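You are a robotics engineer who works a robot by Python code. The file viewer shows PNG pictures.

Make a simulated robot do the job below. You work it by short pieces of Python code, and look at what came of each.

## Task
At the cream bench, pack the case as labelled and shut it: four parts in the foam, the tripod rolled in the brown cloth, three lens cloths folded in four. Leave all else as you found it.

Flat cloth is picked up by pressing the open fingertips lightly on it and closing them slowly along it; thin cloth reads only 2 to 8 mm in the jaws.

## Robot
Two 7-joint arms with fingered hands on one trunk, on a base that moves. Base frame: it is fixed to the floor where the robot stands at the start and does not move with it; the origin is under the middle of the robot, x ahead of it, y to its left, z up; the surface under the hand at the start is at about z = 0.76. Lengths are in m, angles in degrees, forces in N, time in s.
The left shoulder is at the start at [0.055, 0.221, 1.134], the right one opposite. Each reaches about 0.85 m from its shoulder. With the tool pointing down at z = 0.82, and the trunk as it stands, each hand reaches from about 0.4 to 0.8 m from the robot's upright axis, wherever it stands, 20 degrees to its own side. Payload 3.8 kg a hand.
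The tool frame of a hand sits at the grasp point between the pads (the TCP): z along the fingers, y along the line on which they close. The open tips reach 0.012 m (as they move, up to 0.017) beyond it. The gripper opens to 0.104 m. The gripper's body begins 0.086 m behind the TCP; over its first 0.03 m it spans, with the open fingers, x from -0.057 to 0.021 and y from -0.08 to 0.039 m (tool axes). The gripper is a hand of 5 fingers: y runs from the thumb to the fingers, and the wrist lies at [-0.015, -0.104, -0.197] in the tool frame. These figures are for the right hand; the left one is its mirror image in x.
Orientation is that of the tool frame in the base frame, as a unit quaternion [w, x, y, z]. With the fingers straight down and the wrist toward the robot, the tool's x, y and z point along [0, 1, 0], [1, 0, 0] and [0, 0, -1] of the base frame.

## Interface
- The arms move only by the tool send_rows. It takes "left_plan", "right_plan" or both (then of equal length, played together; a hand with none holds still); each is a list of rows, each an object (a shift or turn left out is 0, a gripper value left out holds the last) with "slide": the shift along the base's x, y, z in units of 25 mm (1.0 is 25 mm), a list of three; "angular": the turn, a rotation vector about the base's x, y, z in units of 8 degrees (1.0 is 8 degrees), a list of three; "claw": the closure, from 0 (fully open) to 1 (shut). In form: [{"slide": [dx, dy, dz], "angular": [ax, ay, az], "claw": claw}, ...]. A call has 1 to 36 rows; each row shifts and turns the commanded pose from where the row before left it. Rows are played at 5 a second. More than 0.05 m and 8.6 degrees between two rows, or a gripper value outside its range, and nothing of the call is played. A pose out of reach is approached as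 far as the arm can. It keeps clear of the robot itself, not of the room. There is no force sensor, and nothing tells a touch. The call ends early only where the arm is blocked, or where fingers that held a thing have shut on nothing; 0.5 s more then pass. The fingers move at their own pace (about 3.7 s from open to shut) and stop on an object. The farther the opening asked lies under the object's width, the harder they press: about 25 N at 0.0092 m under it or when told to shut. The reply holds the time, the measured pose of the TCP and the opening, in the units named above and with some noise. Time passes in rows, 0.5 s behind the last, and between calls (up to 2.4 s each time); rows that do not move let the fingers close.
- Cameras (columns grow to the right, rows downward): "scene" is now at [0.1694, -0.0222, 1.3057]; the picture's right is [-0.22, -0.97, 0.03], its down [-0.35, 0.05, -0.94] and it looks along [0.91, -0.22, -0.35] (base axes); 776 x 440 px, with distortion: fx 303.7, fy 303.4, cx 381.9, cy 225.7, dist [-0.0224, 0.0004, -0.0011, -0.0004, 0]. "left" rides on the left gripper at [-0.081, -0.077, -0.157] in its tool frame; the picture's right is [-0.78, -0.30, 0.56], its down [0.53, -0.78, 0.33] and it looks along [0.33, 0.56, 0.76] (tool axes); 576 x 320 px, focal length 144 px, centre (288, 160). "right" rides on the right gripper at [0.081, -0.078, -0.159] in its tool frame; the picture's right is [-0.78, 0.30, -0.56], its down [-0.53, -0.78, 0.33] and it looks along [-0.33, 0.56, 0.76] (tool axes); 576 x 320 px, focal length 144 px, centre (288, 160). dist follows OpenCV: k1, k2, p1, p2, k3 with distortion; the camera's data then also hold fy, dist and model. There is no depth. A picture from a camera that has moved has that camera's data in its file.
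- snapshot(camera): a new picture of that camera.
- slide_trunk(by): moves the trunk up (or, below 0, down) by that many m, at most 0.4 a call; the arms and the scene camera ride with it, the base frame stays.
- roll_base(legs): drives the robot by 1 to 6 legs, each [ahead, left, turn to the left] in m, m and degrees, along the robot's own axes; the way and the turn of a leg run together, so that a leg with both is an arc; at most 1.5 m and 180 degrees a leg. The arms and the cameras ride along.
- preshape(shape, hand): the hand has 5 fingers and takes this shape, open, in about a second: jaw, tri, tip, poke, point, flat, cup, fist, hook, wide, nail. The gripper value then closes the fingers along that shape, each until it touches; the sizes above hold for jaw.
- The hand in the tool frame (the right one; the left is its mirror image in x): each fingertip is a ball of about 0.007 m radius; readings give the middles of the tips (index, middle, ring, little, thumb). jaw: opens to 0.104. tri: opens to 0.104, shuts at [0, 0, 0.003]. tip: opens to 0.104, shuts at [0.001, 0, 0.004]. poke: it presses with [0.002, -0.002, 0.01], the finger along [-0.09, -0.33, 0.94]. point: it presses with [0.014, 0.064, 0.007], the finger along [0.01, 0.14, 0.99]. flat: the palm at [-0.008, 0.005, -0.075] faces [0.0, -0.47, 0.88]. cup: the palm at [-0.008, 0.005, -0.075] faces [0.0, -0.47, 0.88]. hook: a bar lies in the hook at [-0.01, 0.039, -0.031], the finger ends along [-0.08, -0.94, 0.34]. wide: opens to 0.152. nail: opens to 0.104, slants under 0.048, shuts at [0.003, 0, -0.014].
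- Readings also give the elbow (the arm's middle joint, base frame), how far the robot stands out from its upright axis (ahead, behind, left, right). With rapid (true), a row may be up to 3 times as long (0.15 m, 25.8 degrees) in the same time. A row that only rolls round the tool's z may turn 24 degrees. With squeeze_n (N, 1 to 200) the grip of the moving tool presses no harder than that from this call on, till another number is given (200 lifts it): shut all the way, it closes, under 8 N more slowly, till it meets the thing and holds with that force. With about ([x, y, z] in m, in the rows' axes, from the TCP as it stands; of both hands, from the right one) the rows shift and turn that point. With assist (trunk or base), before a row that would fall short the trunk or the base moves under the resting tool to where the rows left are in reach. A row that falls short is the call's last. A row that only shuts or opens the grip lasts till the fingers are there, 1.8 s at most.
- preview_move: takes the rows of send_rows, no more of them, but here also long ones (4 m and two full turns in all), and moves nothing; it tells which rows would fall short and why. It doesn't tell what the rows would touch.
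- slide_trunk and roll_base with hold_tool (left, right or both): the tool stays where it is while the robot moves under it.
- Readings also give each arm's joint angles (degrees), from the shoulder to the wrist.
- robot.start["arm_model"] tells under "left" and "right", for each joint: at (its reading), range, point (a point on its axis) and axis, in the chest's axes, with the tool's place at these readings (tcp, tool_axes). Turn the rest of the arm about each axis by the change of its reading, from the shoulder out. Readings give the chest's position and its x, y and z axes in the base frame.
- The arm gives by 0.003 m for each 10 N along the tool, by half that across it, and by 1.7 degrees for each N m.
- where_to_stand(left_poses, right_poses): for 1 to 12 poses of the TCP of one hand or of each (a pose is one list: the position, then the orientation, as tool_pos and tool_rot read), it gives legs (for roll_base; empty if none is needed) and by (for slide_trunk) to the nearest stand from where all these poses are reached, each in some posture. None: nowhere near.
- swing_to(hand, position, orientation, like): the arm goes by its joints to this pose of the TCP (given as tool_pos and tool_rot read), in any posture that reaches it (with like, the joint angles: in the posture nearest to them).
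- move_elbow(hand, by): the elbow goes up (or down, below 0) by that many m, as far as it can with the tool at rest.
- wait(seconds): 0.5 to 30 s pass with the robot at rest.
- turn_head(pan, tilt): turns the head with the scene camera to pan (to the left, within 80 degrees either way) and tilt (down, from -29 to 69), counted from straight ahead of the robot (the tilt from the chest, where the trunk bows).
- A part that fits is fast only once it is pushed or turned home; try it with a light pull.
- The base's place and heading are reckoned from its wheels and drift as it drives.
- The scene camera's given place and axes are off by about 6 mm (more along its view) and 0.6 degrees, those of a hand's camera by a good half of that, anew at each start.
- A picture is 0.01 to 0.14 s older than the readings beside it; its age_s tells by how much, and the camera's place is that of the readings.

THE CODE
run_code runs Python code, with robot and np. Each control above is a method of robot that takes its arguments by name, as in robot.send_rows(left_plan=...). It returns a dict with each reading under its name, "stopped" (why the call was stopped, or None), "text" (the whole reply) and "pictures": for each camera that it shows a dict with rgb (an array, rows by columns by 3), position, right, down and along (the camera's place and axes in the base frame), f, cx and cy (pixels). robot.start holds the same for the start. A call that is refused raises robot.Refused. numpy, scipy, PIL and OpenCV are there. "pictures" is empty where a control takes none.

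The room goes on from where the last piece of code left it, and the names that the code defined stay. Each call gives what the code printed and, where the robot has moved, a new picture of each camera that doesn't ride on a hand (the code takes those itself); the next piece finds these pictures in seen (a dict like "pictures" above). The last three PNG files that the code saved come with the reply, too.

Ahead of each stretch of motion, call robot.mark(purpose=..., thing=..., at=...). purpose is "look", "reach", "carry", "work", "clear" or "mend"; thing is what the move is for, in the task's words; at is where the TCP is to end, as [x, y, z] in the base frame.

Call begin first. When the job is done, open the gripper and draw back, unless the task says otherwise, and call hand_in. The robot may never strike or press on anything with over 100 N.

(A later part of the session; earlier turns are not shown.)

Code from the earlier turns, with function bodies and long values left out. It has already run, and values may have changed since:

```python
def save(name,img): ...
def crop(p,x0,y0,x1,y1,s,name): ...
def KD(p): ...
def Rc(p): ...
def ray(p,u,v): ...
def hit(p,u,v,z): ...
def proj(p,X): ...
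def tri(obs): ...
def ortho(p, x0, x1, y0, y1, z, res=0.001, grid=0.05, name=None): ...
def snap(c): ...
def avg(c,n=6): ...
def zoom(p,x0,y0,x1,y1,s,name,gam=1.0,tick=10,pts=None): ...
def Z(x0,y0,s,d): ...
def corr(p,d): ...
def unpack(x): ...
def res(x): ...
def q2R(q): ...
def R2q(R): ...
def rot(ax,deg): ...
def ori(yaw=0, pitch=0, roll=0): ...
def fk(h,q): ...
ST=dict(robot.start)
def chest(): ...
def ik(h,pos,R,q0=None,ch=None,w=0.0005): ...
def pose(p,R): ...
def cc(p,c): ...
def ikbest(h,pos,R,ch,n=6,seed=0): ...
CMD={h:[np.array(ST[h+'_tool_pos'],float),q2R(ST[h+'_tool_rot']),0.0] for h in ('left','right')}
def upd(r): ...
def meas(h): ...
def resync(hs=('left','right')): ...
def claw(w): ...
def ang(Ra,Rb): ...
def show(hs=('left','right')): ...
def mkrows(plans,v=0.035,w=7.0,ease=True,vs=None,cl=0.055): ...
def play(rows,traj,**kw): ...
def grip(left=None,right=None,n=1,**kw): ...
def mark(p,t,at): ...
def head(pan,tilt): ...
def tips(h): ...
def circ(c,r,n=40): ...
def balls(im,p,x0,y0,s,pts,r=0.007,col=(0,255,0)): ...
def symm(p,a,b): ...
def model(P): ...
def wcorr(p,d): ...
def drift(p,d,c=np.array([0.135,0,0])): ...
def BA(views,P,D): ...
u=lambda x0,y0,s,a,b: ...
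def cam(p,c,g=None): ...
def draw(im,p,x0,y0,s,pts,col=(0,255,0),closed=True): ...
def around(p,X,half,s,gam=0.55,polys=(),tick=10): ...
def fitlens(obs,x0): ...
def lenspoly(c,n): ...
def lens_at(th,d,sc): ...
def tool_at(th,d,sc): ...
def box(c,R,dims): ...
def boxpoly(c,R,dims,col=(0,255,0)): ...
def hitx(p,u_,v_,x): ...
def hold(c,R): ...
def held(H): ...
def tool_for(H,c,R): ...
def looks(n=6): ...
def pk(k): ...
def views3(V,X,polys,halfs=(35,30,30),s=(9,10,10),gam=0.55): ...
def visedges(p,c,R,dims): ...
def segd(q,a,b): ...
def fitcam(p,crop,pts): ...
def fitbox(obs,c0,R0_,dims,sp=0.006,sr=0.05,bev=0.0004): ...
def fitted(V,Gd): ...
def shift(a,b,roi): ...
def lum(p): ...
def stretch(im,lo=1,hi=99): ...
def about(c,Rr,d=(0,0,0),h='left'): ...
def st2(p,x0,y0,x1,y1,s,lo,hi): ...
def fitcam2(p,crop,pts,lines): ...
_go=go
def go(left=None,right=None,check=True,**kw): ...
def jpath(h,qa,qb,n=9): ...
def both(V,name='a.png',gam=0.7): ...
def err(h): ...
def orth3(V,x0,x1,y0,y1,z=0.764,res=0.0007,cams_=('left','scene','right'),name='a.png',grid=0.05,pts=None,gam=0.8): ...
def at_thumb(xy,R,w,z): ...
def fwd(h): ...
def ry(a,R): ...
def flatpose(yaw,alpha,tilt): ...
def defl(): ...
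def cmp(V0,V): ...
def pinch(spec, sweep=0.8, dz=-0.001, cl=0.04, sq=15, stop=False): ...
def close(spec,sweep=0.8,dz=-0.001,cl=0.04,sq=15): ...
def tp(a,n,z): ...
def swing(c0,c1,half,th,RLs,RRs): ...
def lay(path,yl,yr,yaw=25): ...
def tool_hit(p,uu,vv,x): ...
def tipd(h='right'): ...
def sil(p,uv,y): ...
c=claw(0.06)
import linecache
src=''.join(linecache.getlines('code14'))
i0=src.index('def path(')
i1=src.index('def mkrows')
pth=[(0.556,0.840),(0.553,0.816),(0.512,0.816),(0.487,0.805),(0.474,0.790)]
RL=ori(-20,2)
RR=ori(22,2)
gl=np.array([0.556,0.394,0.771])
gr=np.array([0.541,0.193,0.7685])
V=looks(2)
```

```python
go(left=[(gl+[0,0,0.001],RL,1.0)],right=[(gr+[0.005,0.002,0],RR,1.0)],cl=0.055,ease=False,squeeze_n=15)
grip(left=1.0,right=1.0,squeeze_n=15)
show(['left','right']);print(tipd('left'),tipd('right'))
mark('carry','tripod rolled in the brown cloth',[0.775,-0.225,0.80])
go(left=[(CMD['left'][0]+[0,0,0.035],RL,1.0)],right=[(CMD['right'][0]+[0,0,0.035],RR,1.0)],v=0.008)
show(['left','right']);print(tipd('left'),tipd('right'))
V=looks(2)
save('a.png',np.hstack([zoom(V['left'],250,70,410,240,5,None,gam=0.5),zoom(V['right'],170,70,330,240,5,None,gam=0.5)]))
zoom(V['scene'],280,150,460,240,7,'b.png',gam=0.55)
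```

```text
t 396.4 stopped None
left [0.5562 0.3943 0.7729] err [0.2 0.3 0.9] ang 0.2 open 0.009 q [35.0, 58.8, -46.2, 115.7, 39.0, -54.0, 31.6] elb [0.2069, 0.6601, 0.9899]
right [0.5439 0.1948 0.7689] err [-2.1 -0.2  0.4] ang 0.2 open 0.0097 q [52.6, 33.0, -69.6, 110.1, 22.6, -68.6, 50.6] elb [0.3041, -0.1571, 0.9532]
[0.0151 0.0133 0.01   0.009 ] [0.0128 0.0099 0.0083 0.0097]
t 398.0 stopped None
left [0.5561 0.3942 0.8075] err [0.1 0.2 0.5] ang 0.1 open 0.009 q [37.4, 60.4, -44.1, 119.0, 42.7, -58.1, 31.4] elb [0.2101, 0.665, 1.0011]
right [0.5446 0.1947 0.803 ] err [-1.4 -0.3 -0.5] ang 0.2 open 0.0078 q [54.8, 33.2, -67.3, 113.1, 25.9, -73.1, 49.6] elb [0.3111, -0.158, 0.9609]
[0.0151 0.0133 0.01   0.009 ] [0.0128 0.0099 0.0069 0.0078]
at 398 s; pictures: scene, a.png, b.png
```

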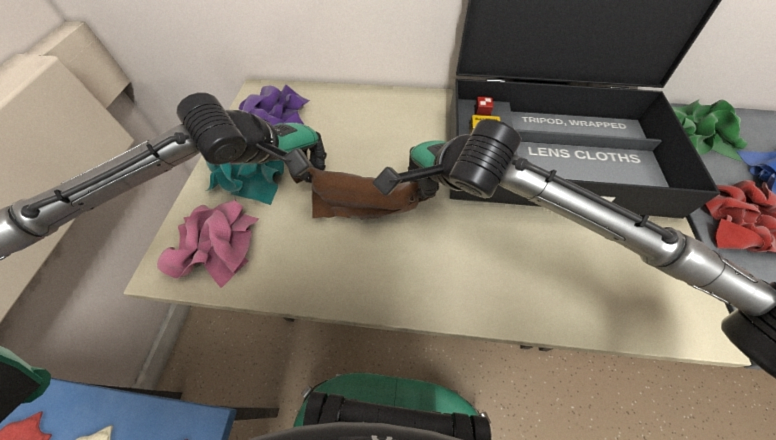

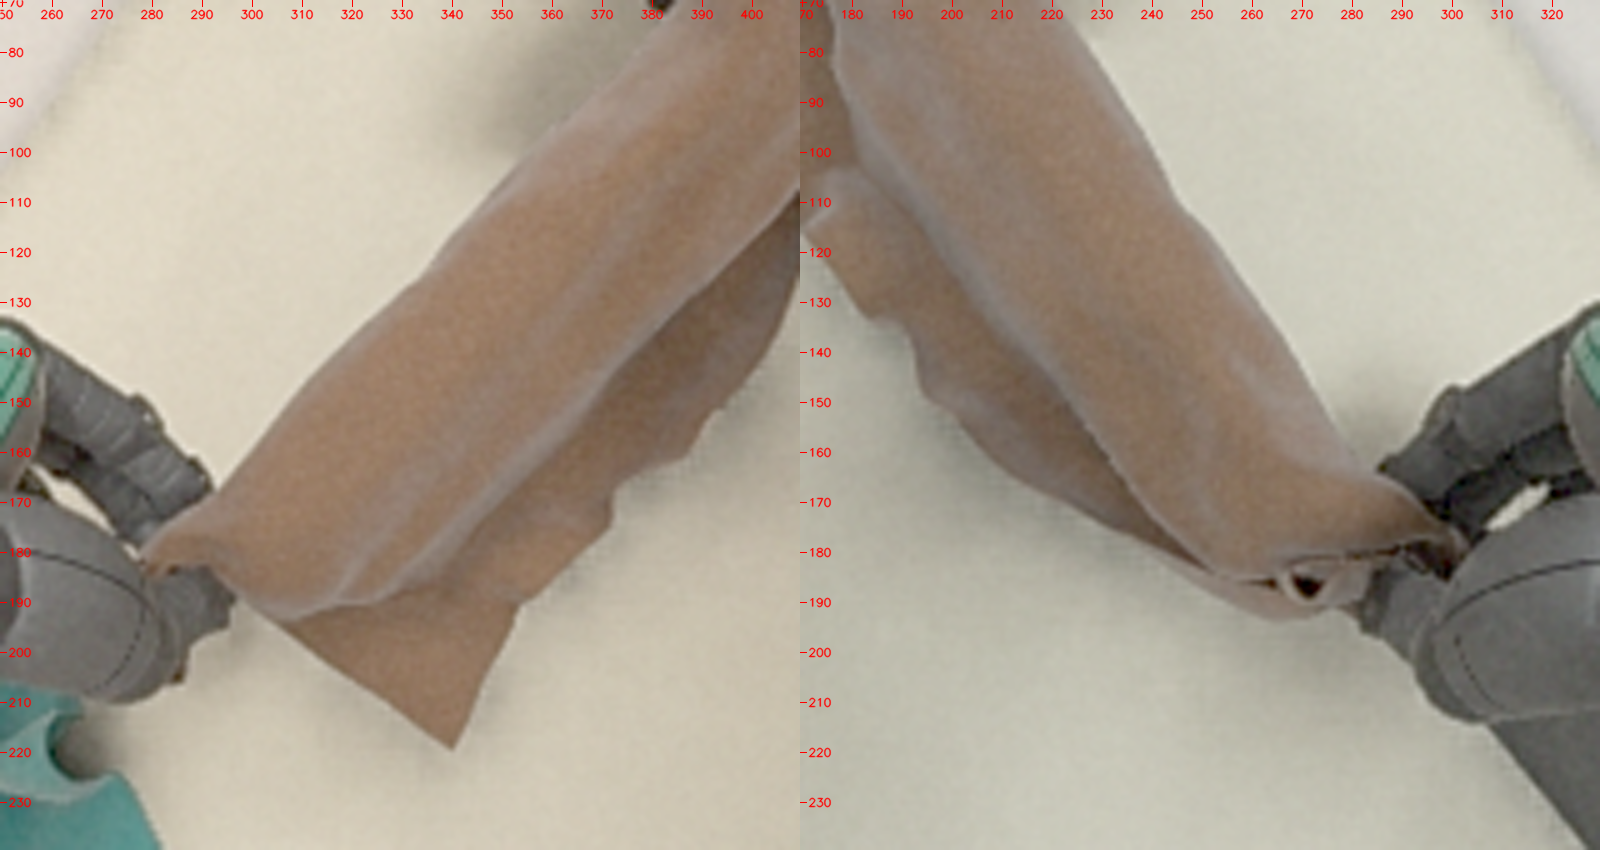

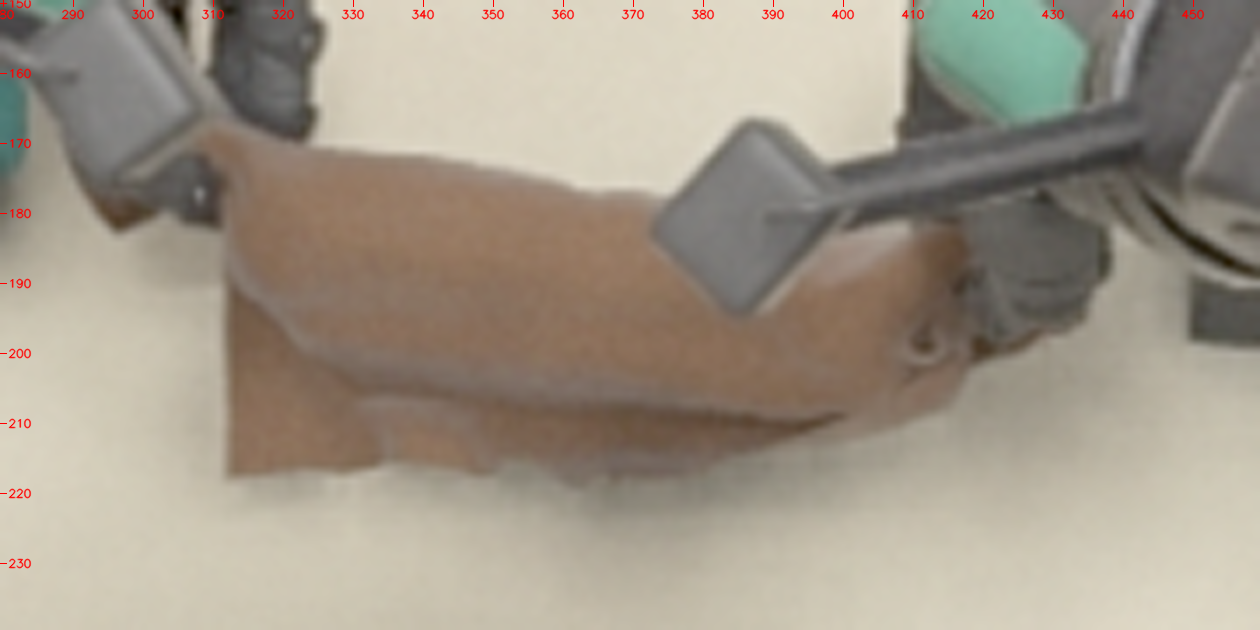

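```python
V=looks(1)
print(V.keys())
show(['left','right']) if True else None
import inspect
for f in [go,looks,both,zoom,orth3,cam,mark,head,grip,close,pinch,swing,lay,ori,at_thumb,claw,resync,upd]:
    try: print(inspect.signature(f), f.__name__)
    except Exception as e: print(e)
both(V,'hands.png')
save(V['scene']['rgb'] if isinstance(V['scene'],dict) else V['scene'],'scene.png')
```

```text
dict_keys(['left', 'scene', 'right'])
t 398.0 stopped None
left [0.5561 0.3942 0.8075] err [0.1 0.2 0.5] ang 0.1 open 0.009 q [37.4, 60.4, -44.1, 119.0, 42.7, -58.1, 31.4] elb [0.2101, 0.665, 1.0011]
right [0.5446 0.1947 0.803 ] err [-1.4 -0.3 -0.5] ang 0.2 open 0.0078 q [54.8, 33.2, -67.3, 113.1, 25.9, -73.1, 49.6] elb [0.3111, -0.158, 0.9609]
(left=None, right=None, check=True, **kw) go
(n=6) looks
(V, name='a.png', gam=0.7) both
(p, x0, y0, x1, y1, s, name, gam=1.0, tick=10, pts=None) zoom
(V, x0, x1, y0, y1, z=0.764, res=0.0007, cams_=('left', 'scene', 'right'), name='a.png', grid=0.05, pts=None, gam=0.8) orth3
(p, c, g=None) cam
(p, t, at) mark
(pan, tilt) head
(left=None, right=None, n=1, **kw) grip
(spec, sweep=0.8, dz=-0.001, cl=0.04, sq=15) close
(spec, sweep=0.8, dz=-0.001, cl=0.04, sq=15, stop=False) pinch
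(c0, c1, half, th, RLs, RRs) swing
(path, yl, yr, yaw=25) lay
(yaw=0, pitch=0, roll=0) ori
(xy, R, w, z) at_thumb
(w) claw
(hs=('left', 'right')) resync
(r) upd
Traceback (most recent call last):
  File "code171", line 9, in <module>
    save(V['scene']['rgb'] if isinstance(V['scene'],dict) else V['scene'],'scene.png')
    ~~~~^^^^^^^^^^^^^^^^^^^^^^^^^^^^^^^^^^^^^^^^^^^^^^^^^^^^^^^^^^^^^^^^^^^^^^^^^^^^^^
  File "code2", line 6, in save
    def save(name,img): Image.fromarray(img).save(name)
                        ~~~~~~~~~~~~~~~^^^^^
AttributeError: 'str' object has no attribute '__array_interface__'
at 398 s; pictures: hands.png
```

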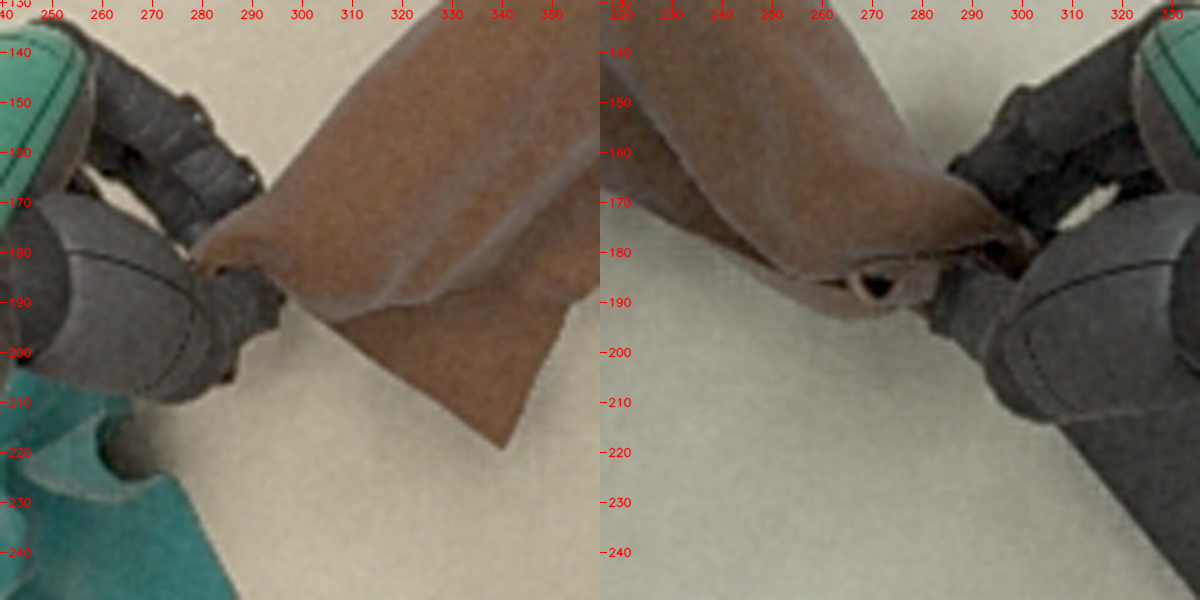

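```python
V=looks(4)
from PIL import Image
def full(V,name='full.png',s=2):
    a=Image.fromarray(V['scene']['rgb']).resize((776*s,440*s),Image.LANCZOS); a.save(name)
def hands(V,name='hands.png',s=2):
    im=Image.new('RGB',(576*s,640*s))
    im.paste(Image.fromarray(V['left']['rgb']).resize((576*s,320*s),Image.LANCZOS),(0,0))
    im.paste(Image.fromarray(V['right']['rgb']).resize((576*s,320*s),Image.LANCZOS),(0,320*s)); im.save(name)
full(V); hands(V)
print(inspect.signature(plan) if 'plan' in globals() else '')
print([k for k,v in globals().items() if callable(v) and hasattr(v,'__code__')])
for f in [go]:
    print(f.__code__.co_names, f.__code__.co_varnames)
```

```text
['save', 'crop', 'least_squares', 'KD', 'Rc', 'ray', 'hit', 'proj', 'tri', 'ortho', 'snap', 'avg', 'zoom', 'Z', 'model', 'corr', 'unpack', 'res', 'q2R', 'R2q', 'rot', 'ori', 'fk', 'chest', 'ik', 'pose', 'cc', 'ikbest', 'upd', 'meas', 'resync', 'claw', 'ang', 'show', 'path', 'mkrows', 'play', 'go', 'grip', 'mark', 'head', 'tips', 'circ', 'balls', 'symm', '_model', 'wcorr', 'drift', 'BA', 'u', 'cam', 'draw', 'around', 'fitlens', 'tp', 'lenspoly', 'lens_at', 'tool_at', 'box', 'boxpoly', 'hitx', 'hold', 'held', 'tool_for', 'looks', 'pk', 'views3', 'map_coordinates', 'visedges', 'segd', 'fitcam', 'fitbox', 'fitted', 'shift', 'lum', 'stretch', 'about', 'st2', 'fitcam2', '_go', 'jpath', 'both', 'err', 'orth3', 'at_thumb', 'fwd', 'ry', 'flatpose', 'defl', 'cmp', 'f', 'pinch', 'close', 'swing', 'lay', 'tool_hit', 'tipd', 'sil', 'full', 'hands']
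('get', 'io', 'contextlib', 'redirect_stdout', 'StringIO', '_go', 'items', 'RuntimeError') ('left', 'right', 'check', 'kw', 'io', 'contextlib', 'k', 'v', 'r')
at 398 s; pictures: full.png, hands.png
```

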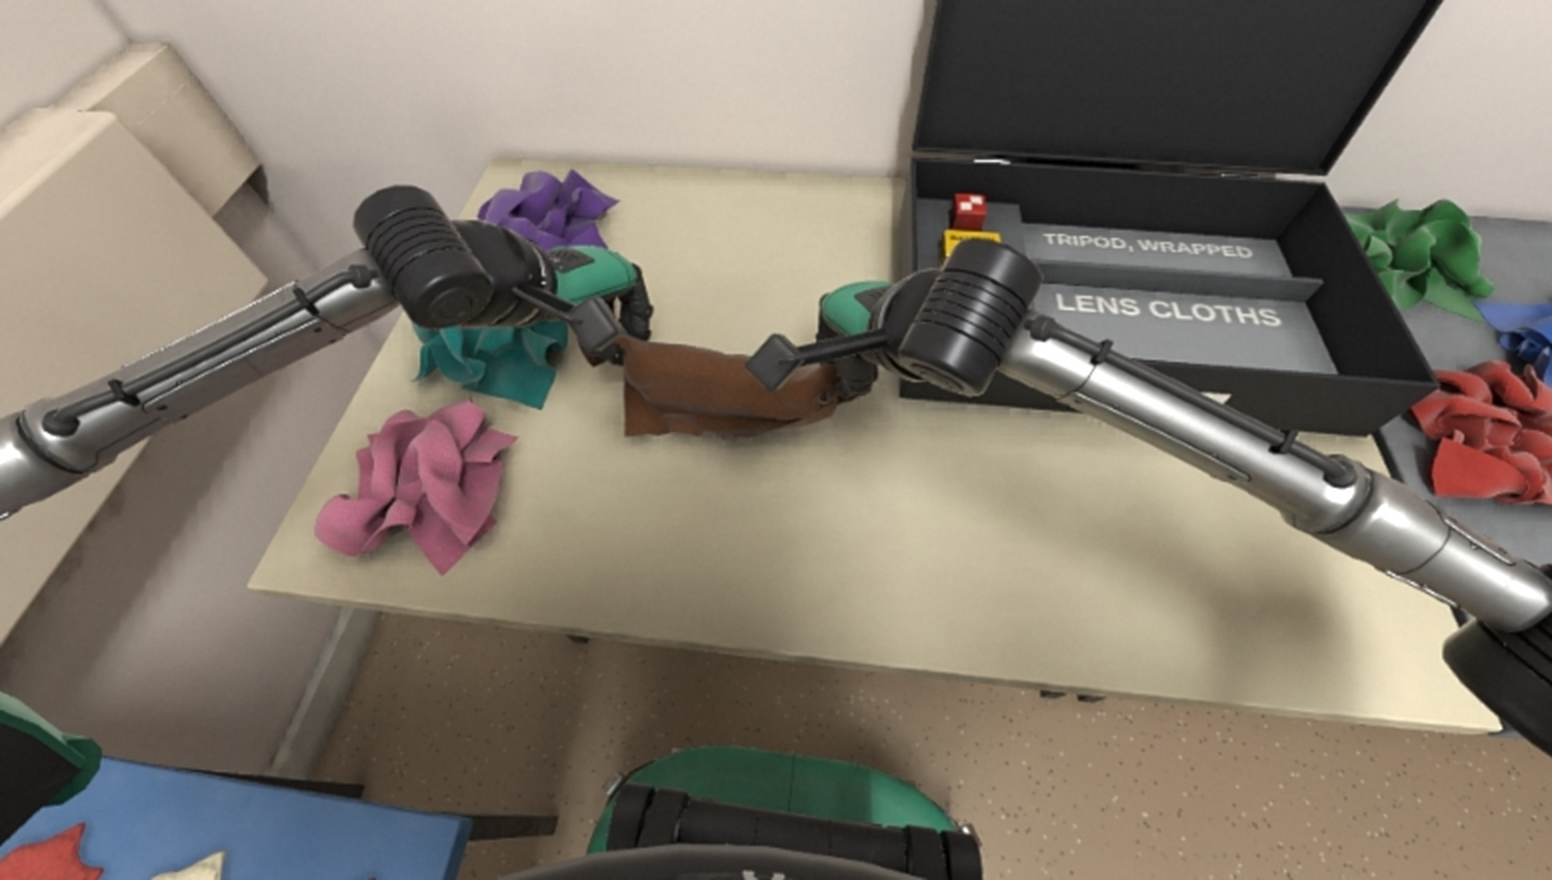

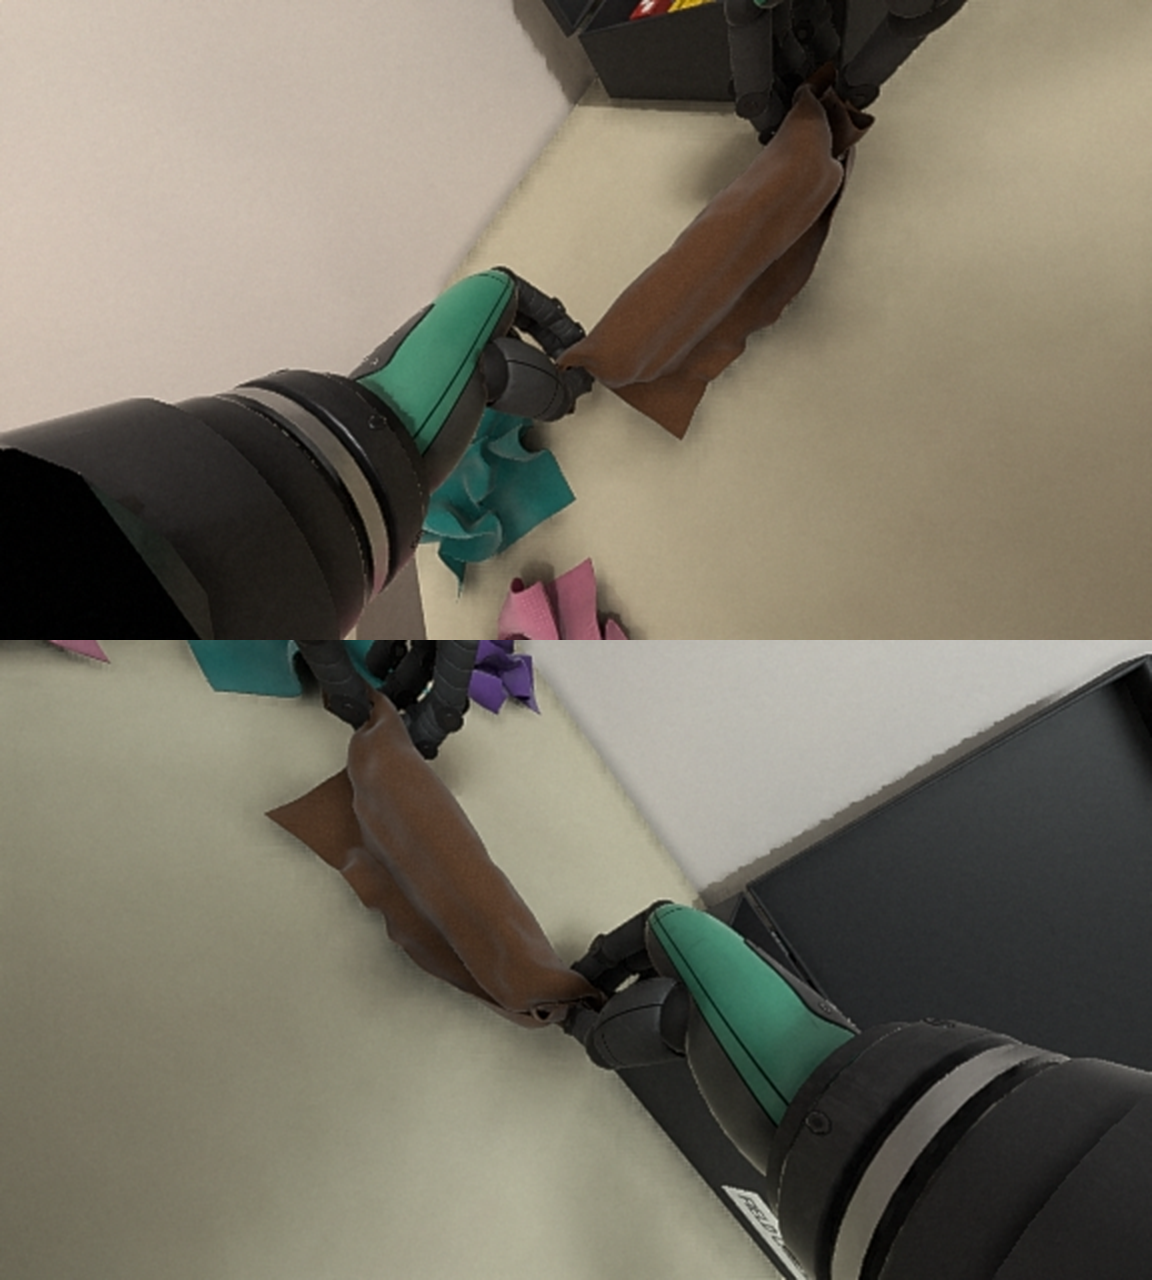

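```python
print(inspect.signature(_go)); print(CMD['left'][0],CMD['right'][0],CMD['left'][2],CMD['right'][2])
RL=CMD['left'][1]; RR=CMD['right'][1]
mark('carry','tripod rolled in the brown cloth',[0.778,-0.026,0.80])
go(left=[(np.array([0.566,0.394,0.895]),RL,1)],right=[(np.array([0.560,0.195,0.891]),RR,1)],v=0.012)
V=looks(3); full(V); hands(V)
```

```text
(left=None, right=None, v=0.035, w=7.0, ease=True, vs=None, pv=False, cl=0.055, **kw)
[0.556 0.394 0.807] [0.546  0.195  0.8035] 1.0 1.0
at 400 s; pictures: scene, full.png, hands.png
```

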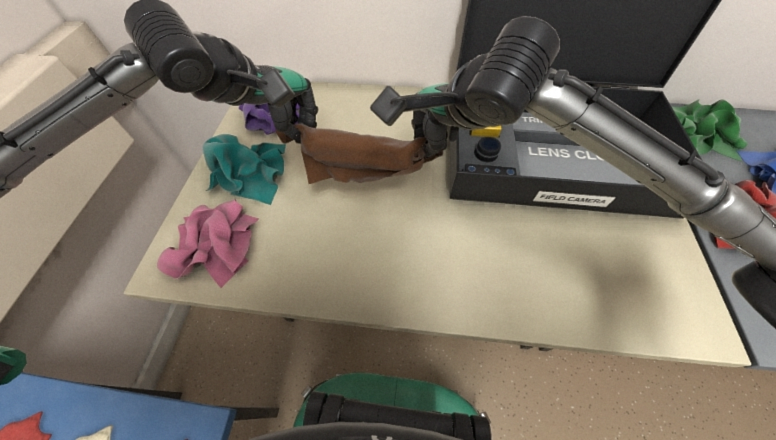

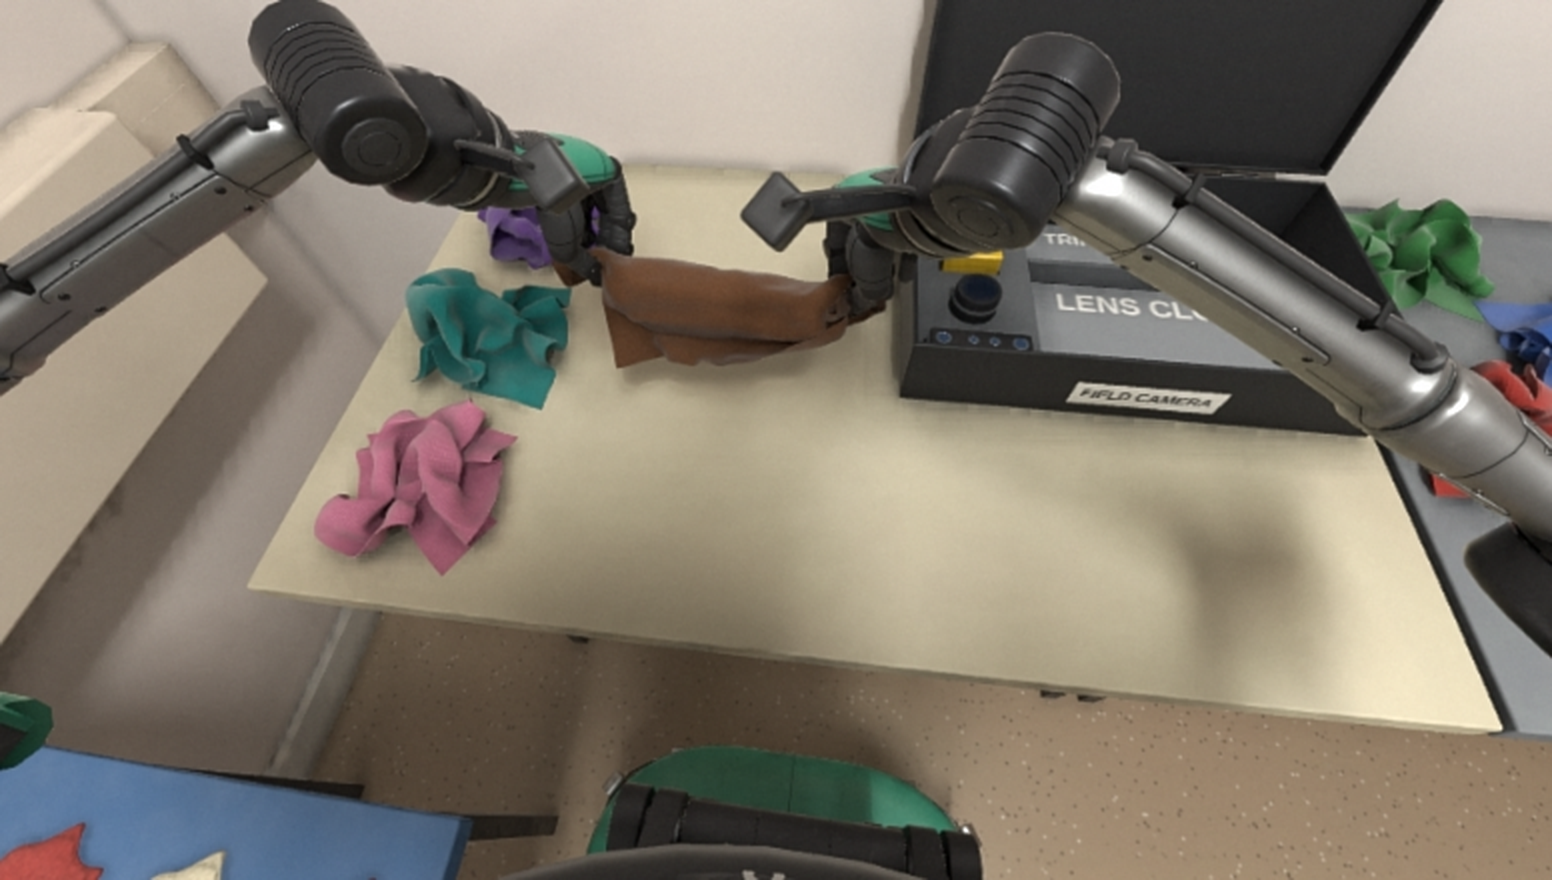

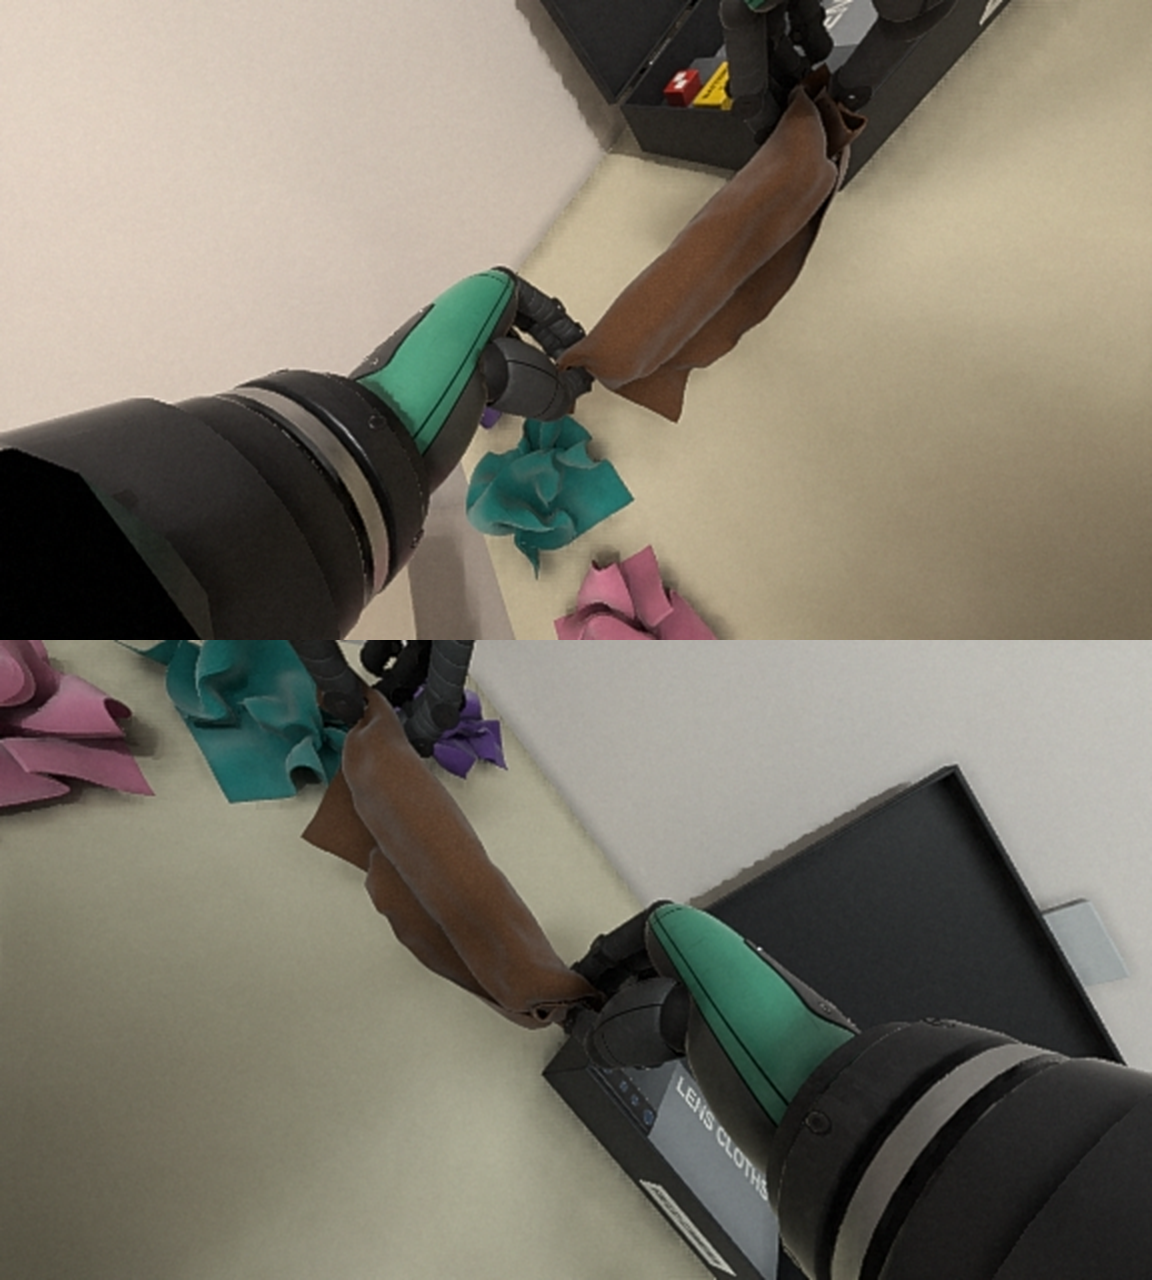

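```python
S=cam(V['scene'],'scene','h2'); L=cam(V['left'],'left'); Rr=cam(V['right'],'right')
print(tri([(S,617/2,367/2),(L,680/2,421/2),(Rr,303/2,196/2)]))
print(tri([(S,660/2,359/2),(L,690/2,369/2),(Rr,367/2,225/2)]))
show()
print(ST.keys())
def wr(h,p,R):
    return p+R@np.array([0.015 if h=='left' else -0.015,-0.104,-0.197])
for bx,by in [(0.10,0.0),(0.12,-0.05),(0.12,0.0),(0.10,-0.1)]:
    for h,p,R in [('left',np.array([0.778,-0.026,0.79]),ori(-20,5)),('right',np.array([0.775,-0.225,0.79]),ori(22,5))]:
        sh=np.array([bx+0.055,by+(0.221 if h=='left' else -0.221),1.134])
        print(bx,by,h,np.linalg.norm(wr(h,p,R)-sh).round(3))
```

```text
(array([0.513 , 0.3814, 0.8452]), [array([ 0.1, -0.8]), array([-0.6,  0.2]), array([-0.7,  1.2])])
(array([0.5314, 0.3506, 0.843 ]), [array([-0.7, -2.7]), array([-0.2,  1.3]), array([-0.3,  3.6])])
t 400.3 stopped None
left [0.5664 0.3946 0.8956] err [0.4 0.6 0.6] ang 0.3 open 0.009 q [47.8, 60.9, -40.5, 121.6, 53.3, -68.9, 29.5] elb [0.2321, 0.667, 1.024]
right [0.5588 0.1948 0.8902] err [-1.2 -0.2 -0.8] ang 0.2 open 0.0078 q [63.3, 31.5, -61.6, 115.2, 35.9, -82.4, 47.1] elb [0.3381, -0.152, 0.992]
dict_keys(['stopped', 'text', 't', 'left_tool_pos', 'left_tool_rot', 'left_opening', 'left_shape', 'left_fingertips', 'left_joint angles', 'left_elbow', 'right_tool_pos', 'right_tool_rot', 'right_opening', 'right_shape', 'right_fingertips', 'right_joint angles', 'right_elbow', 'trunk travel left (down, up)', 'robot x, y, heading', 'stands out', 'chest position', 'chest axes', 'head pan, tilt', 'pictures', 'arm_model', "left joints allow a turn about the tool's z of", "right joints allow a turn about the tool's z of", 'right hand out of reach, approached as far as the arm can', 'stopped in row 9 (right hand)', 'stopped in row 5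 (right hand)'])
0.1 0.0 left 0.571
0.1 0.0 right 0.541
0.12 -0.05 left 0.538
0.12 -0.05 right 0.518
0.12 0.0 left 0.553
0.12 0.0 right 0.522
0.1 -0.1 left 0.546
0.1 -0.1 right 0.538
at 400 s; pictures: none, as the robot has not moved
```

```python
RL=ori(-20,5); RR=ori(22,5)
go(left=[(np.array([0.62,0.374,0.918]),RL,1)],right=[(np.array([0.616,0.175,0.915]),RR,1)],v=0.014)
r=robot.roll_base(legs=[[0.04,-0.20,-0.3]]); upd(r); resync(); CMD['left'][2]=1; CMD['right'][2]=1
print(r['robot x, y, heading']); show()
V=looks(3); full(V); hands(V)
```

```text
[0.0998, 0.0017, 0.4]
t 409.6 stopped None
left [0.66   0.176  0.9185] err [0. 0. 0.] ang 0.0 open 0.009 q [54.9, 51.1, -42.2, 112.1, 50.5, -70.8, 26.0] elb [0.3131, 0.438, 1.0109]
right [ 0.6545 -0.0236  0.9144] err [0. 0. 0.] ang 0.0 open 0.0078 q [65.9, 31.9, -57.8, 107.5, 39.1, -76.9, 40.0] elb [0.3841, -0.352, 1.004]
at 410 s; pictures: scene, full.png, hands.png
```

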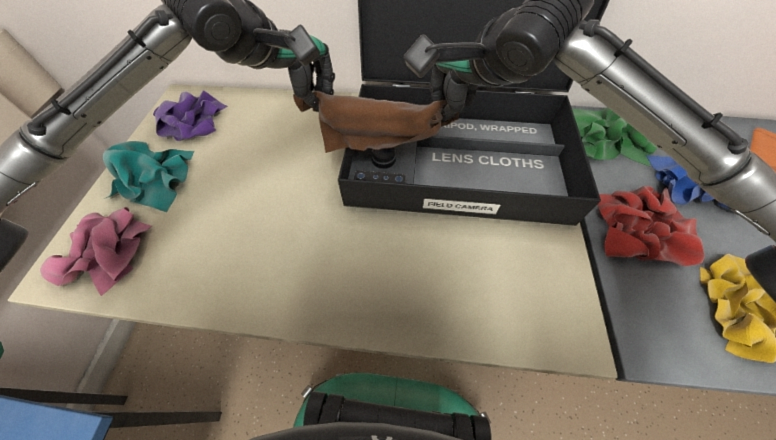

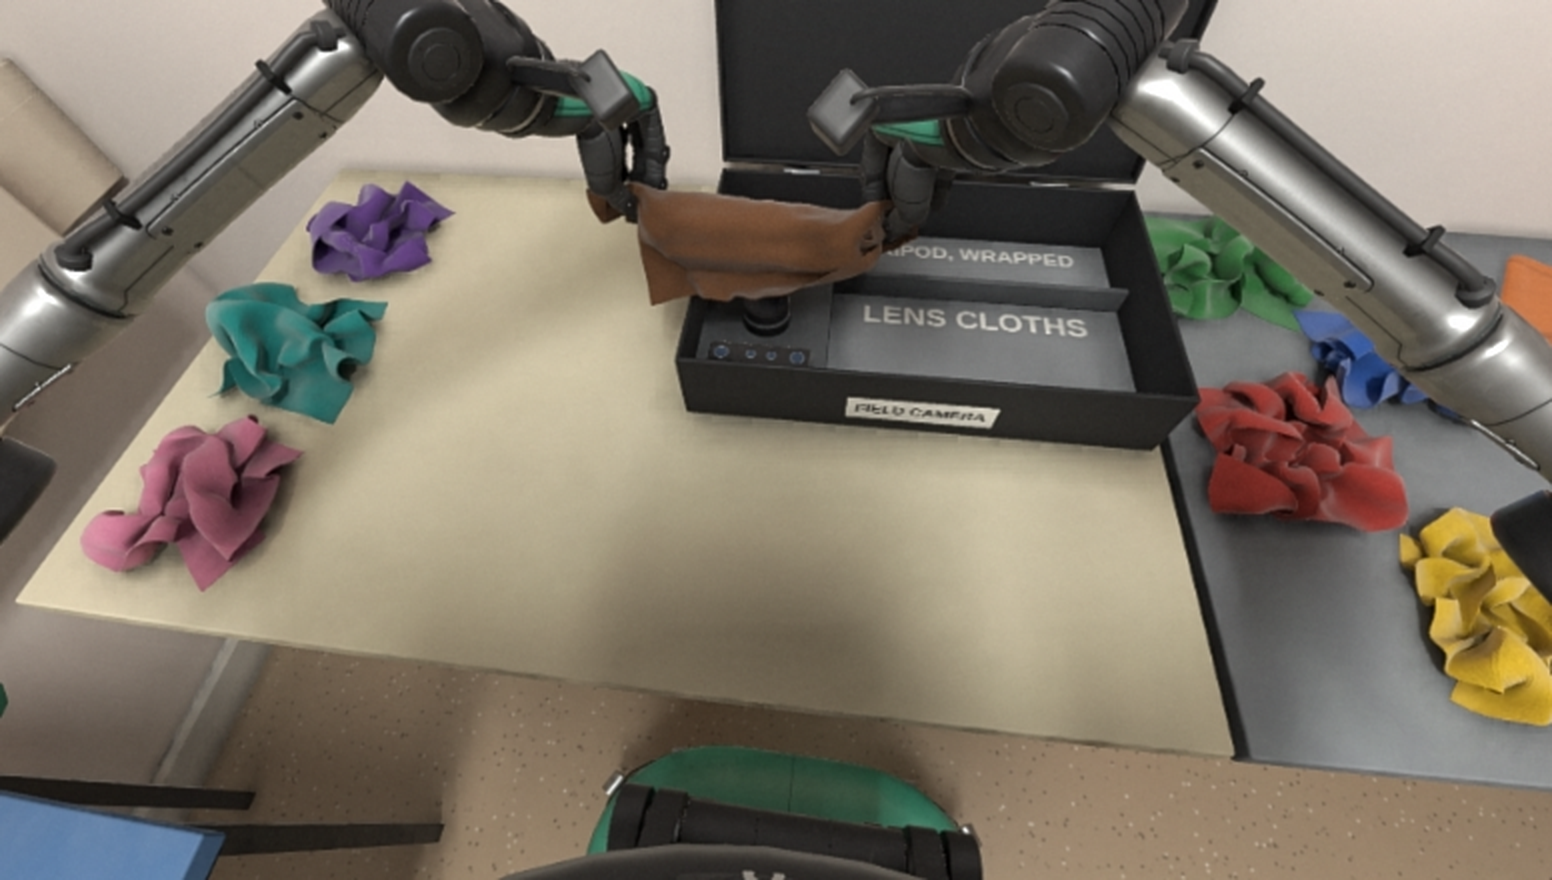

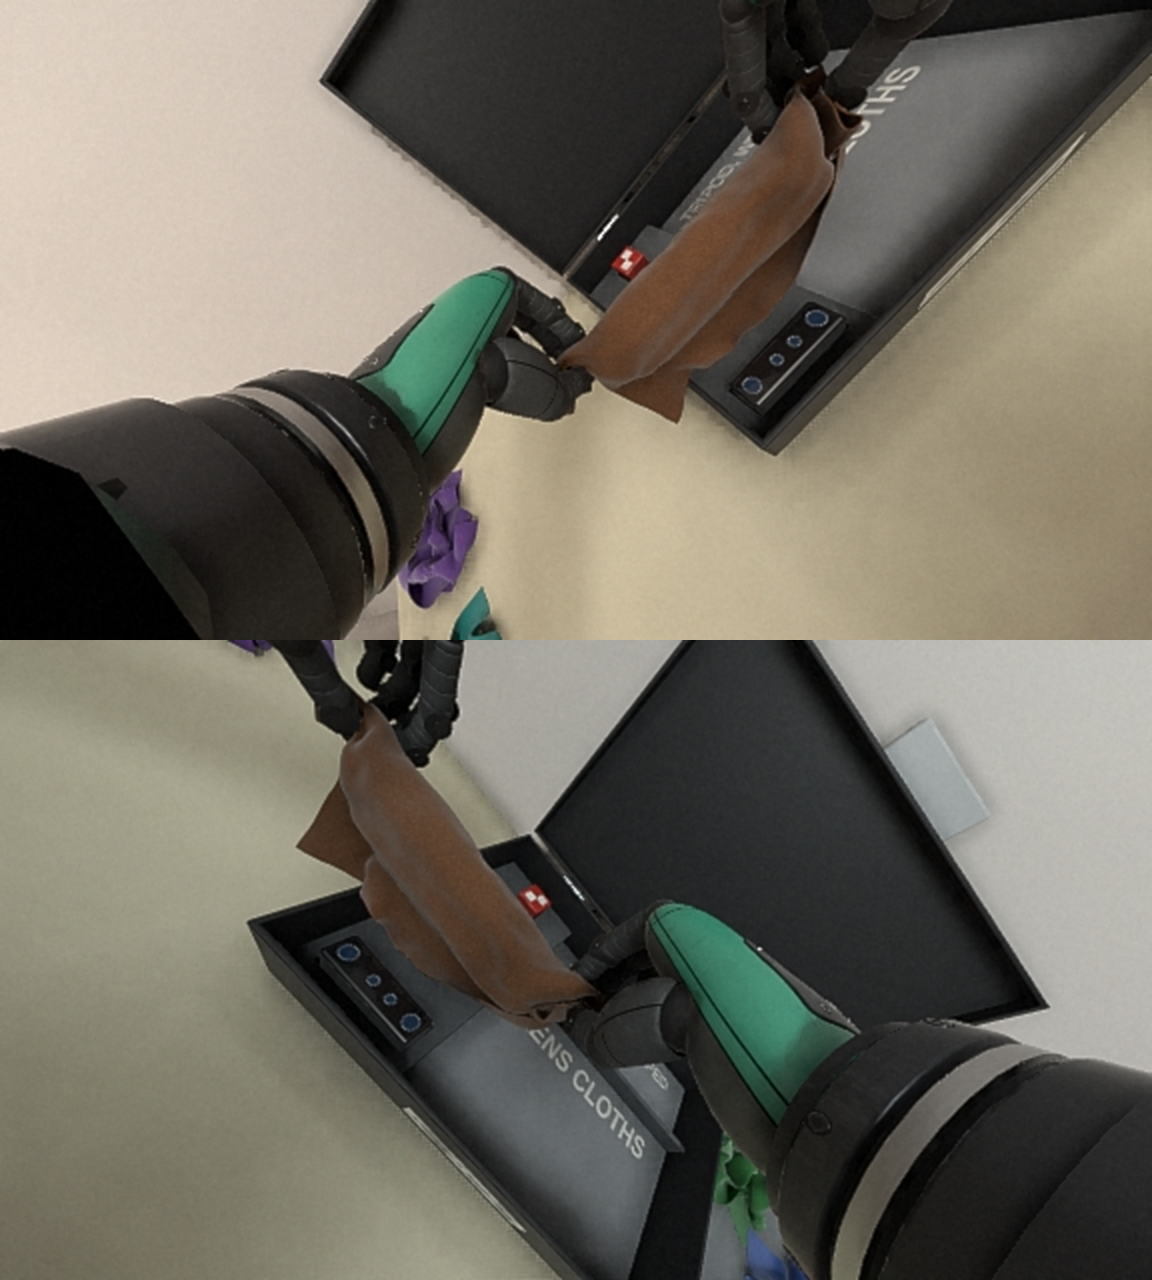

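```python
Rt=rot([0,-1,0],17) if False else None
from scipy.spatial.transform import Rotation as Rot
def pitched(R,deg): return Rot.from_rotvec([0,-np.radians(deg),0]).as_matrix()@R
print(pitched(ori(0,0),10)[:,2], ori(0,10)[:,2])
RL0=ori(-20,5); RR0=ori(22,5)
go(left=[(np.array([0.72,0.06,0.915]),pitched(RL0,8),1),(np.array([0.795,-0.026,0.885]),pitched(RL0,17),1)],
   right=[(np.array([0.718,-0.139,0.913]),pitched(RR0,8),1),(np.array([0.795,-0.225,0.883]),pitched(RR0,17),1)],v=0.018)
show()
V=looks(3); full(V); hands(V)
```

```text
[ 0.1736  0.     -0.9848] [ 0.1736  0.     -0.9848]
t 413.7 stopped None
left [ 0.7951 -0.0251  0.8851] err [0.1 0.9 0.1] ang 0.3 open 0.0066 q [64.7, 11.8, -56.5, 75.1, 15.4, -54.0, 34.8] elb [0.4048, 0.259, 0.984]
right [ 0.7948 -0.2241  0.8829] err [-0.2  0.9 -0.1] ang 0.3 open 0.0078 q [59.9, 46.9, -51.0, 85.4, 48.5, -39.0, 10.9] elb [0.3372, -0.4159, 1.0131]
at 414 s; pictures: scene, full.png, hands.png
```

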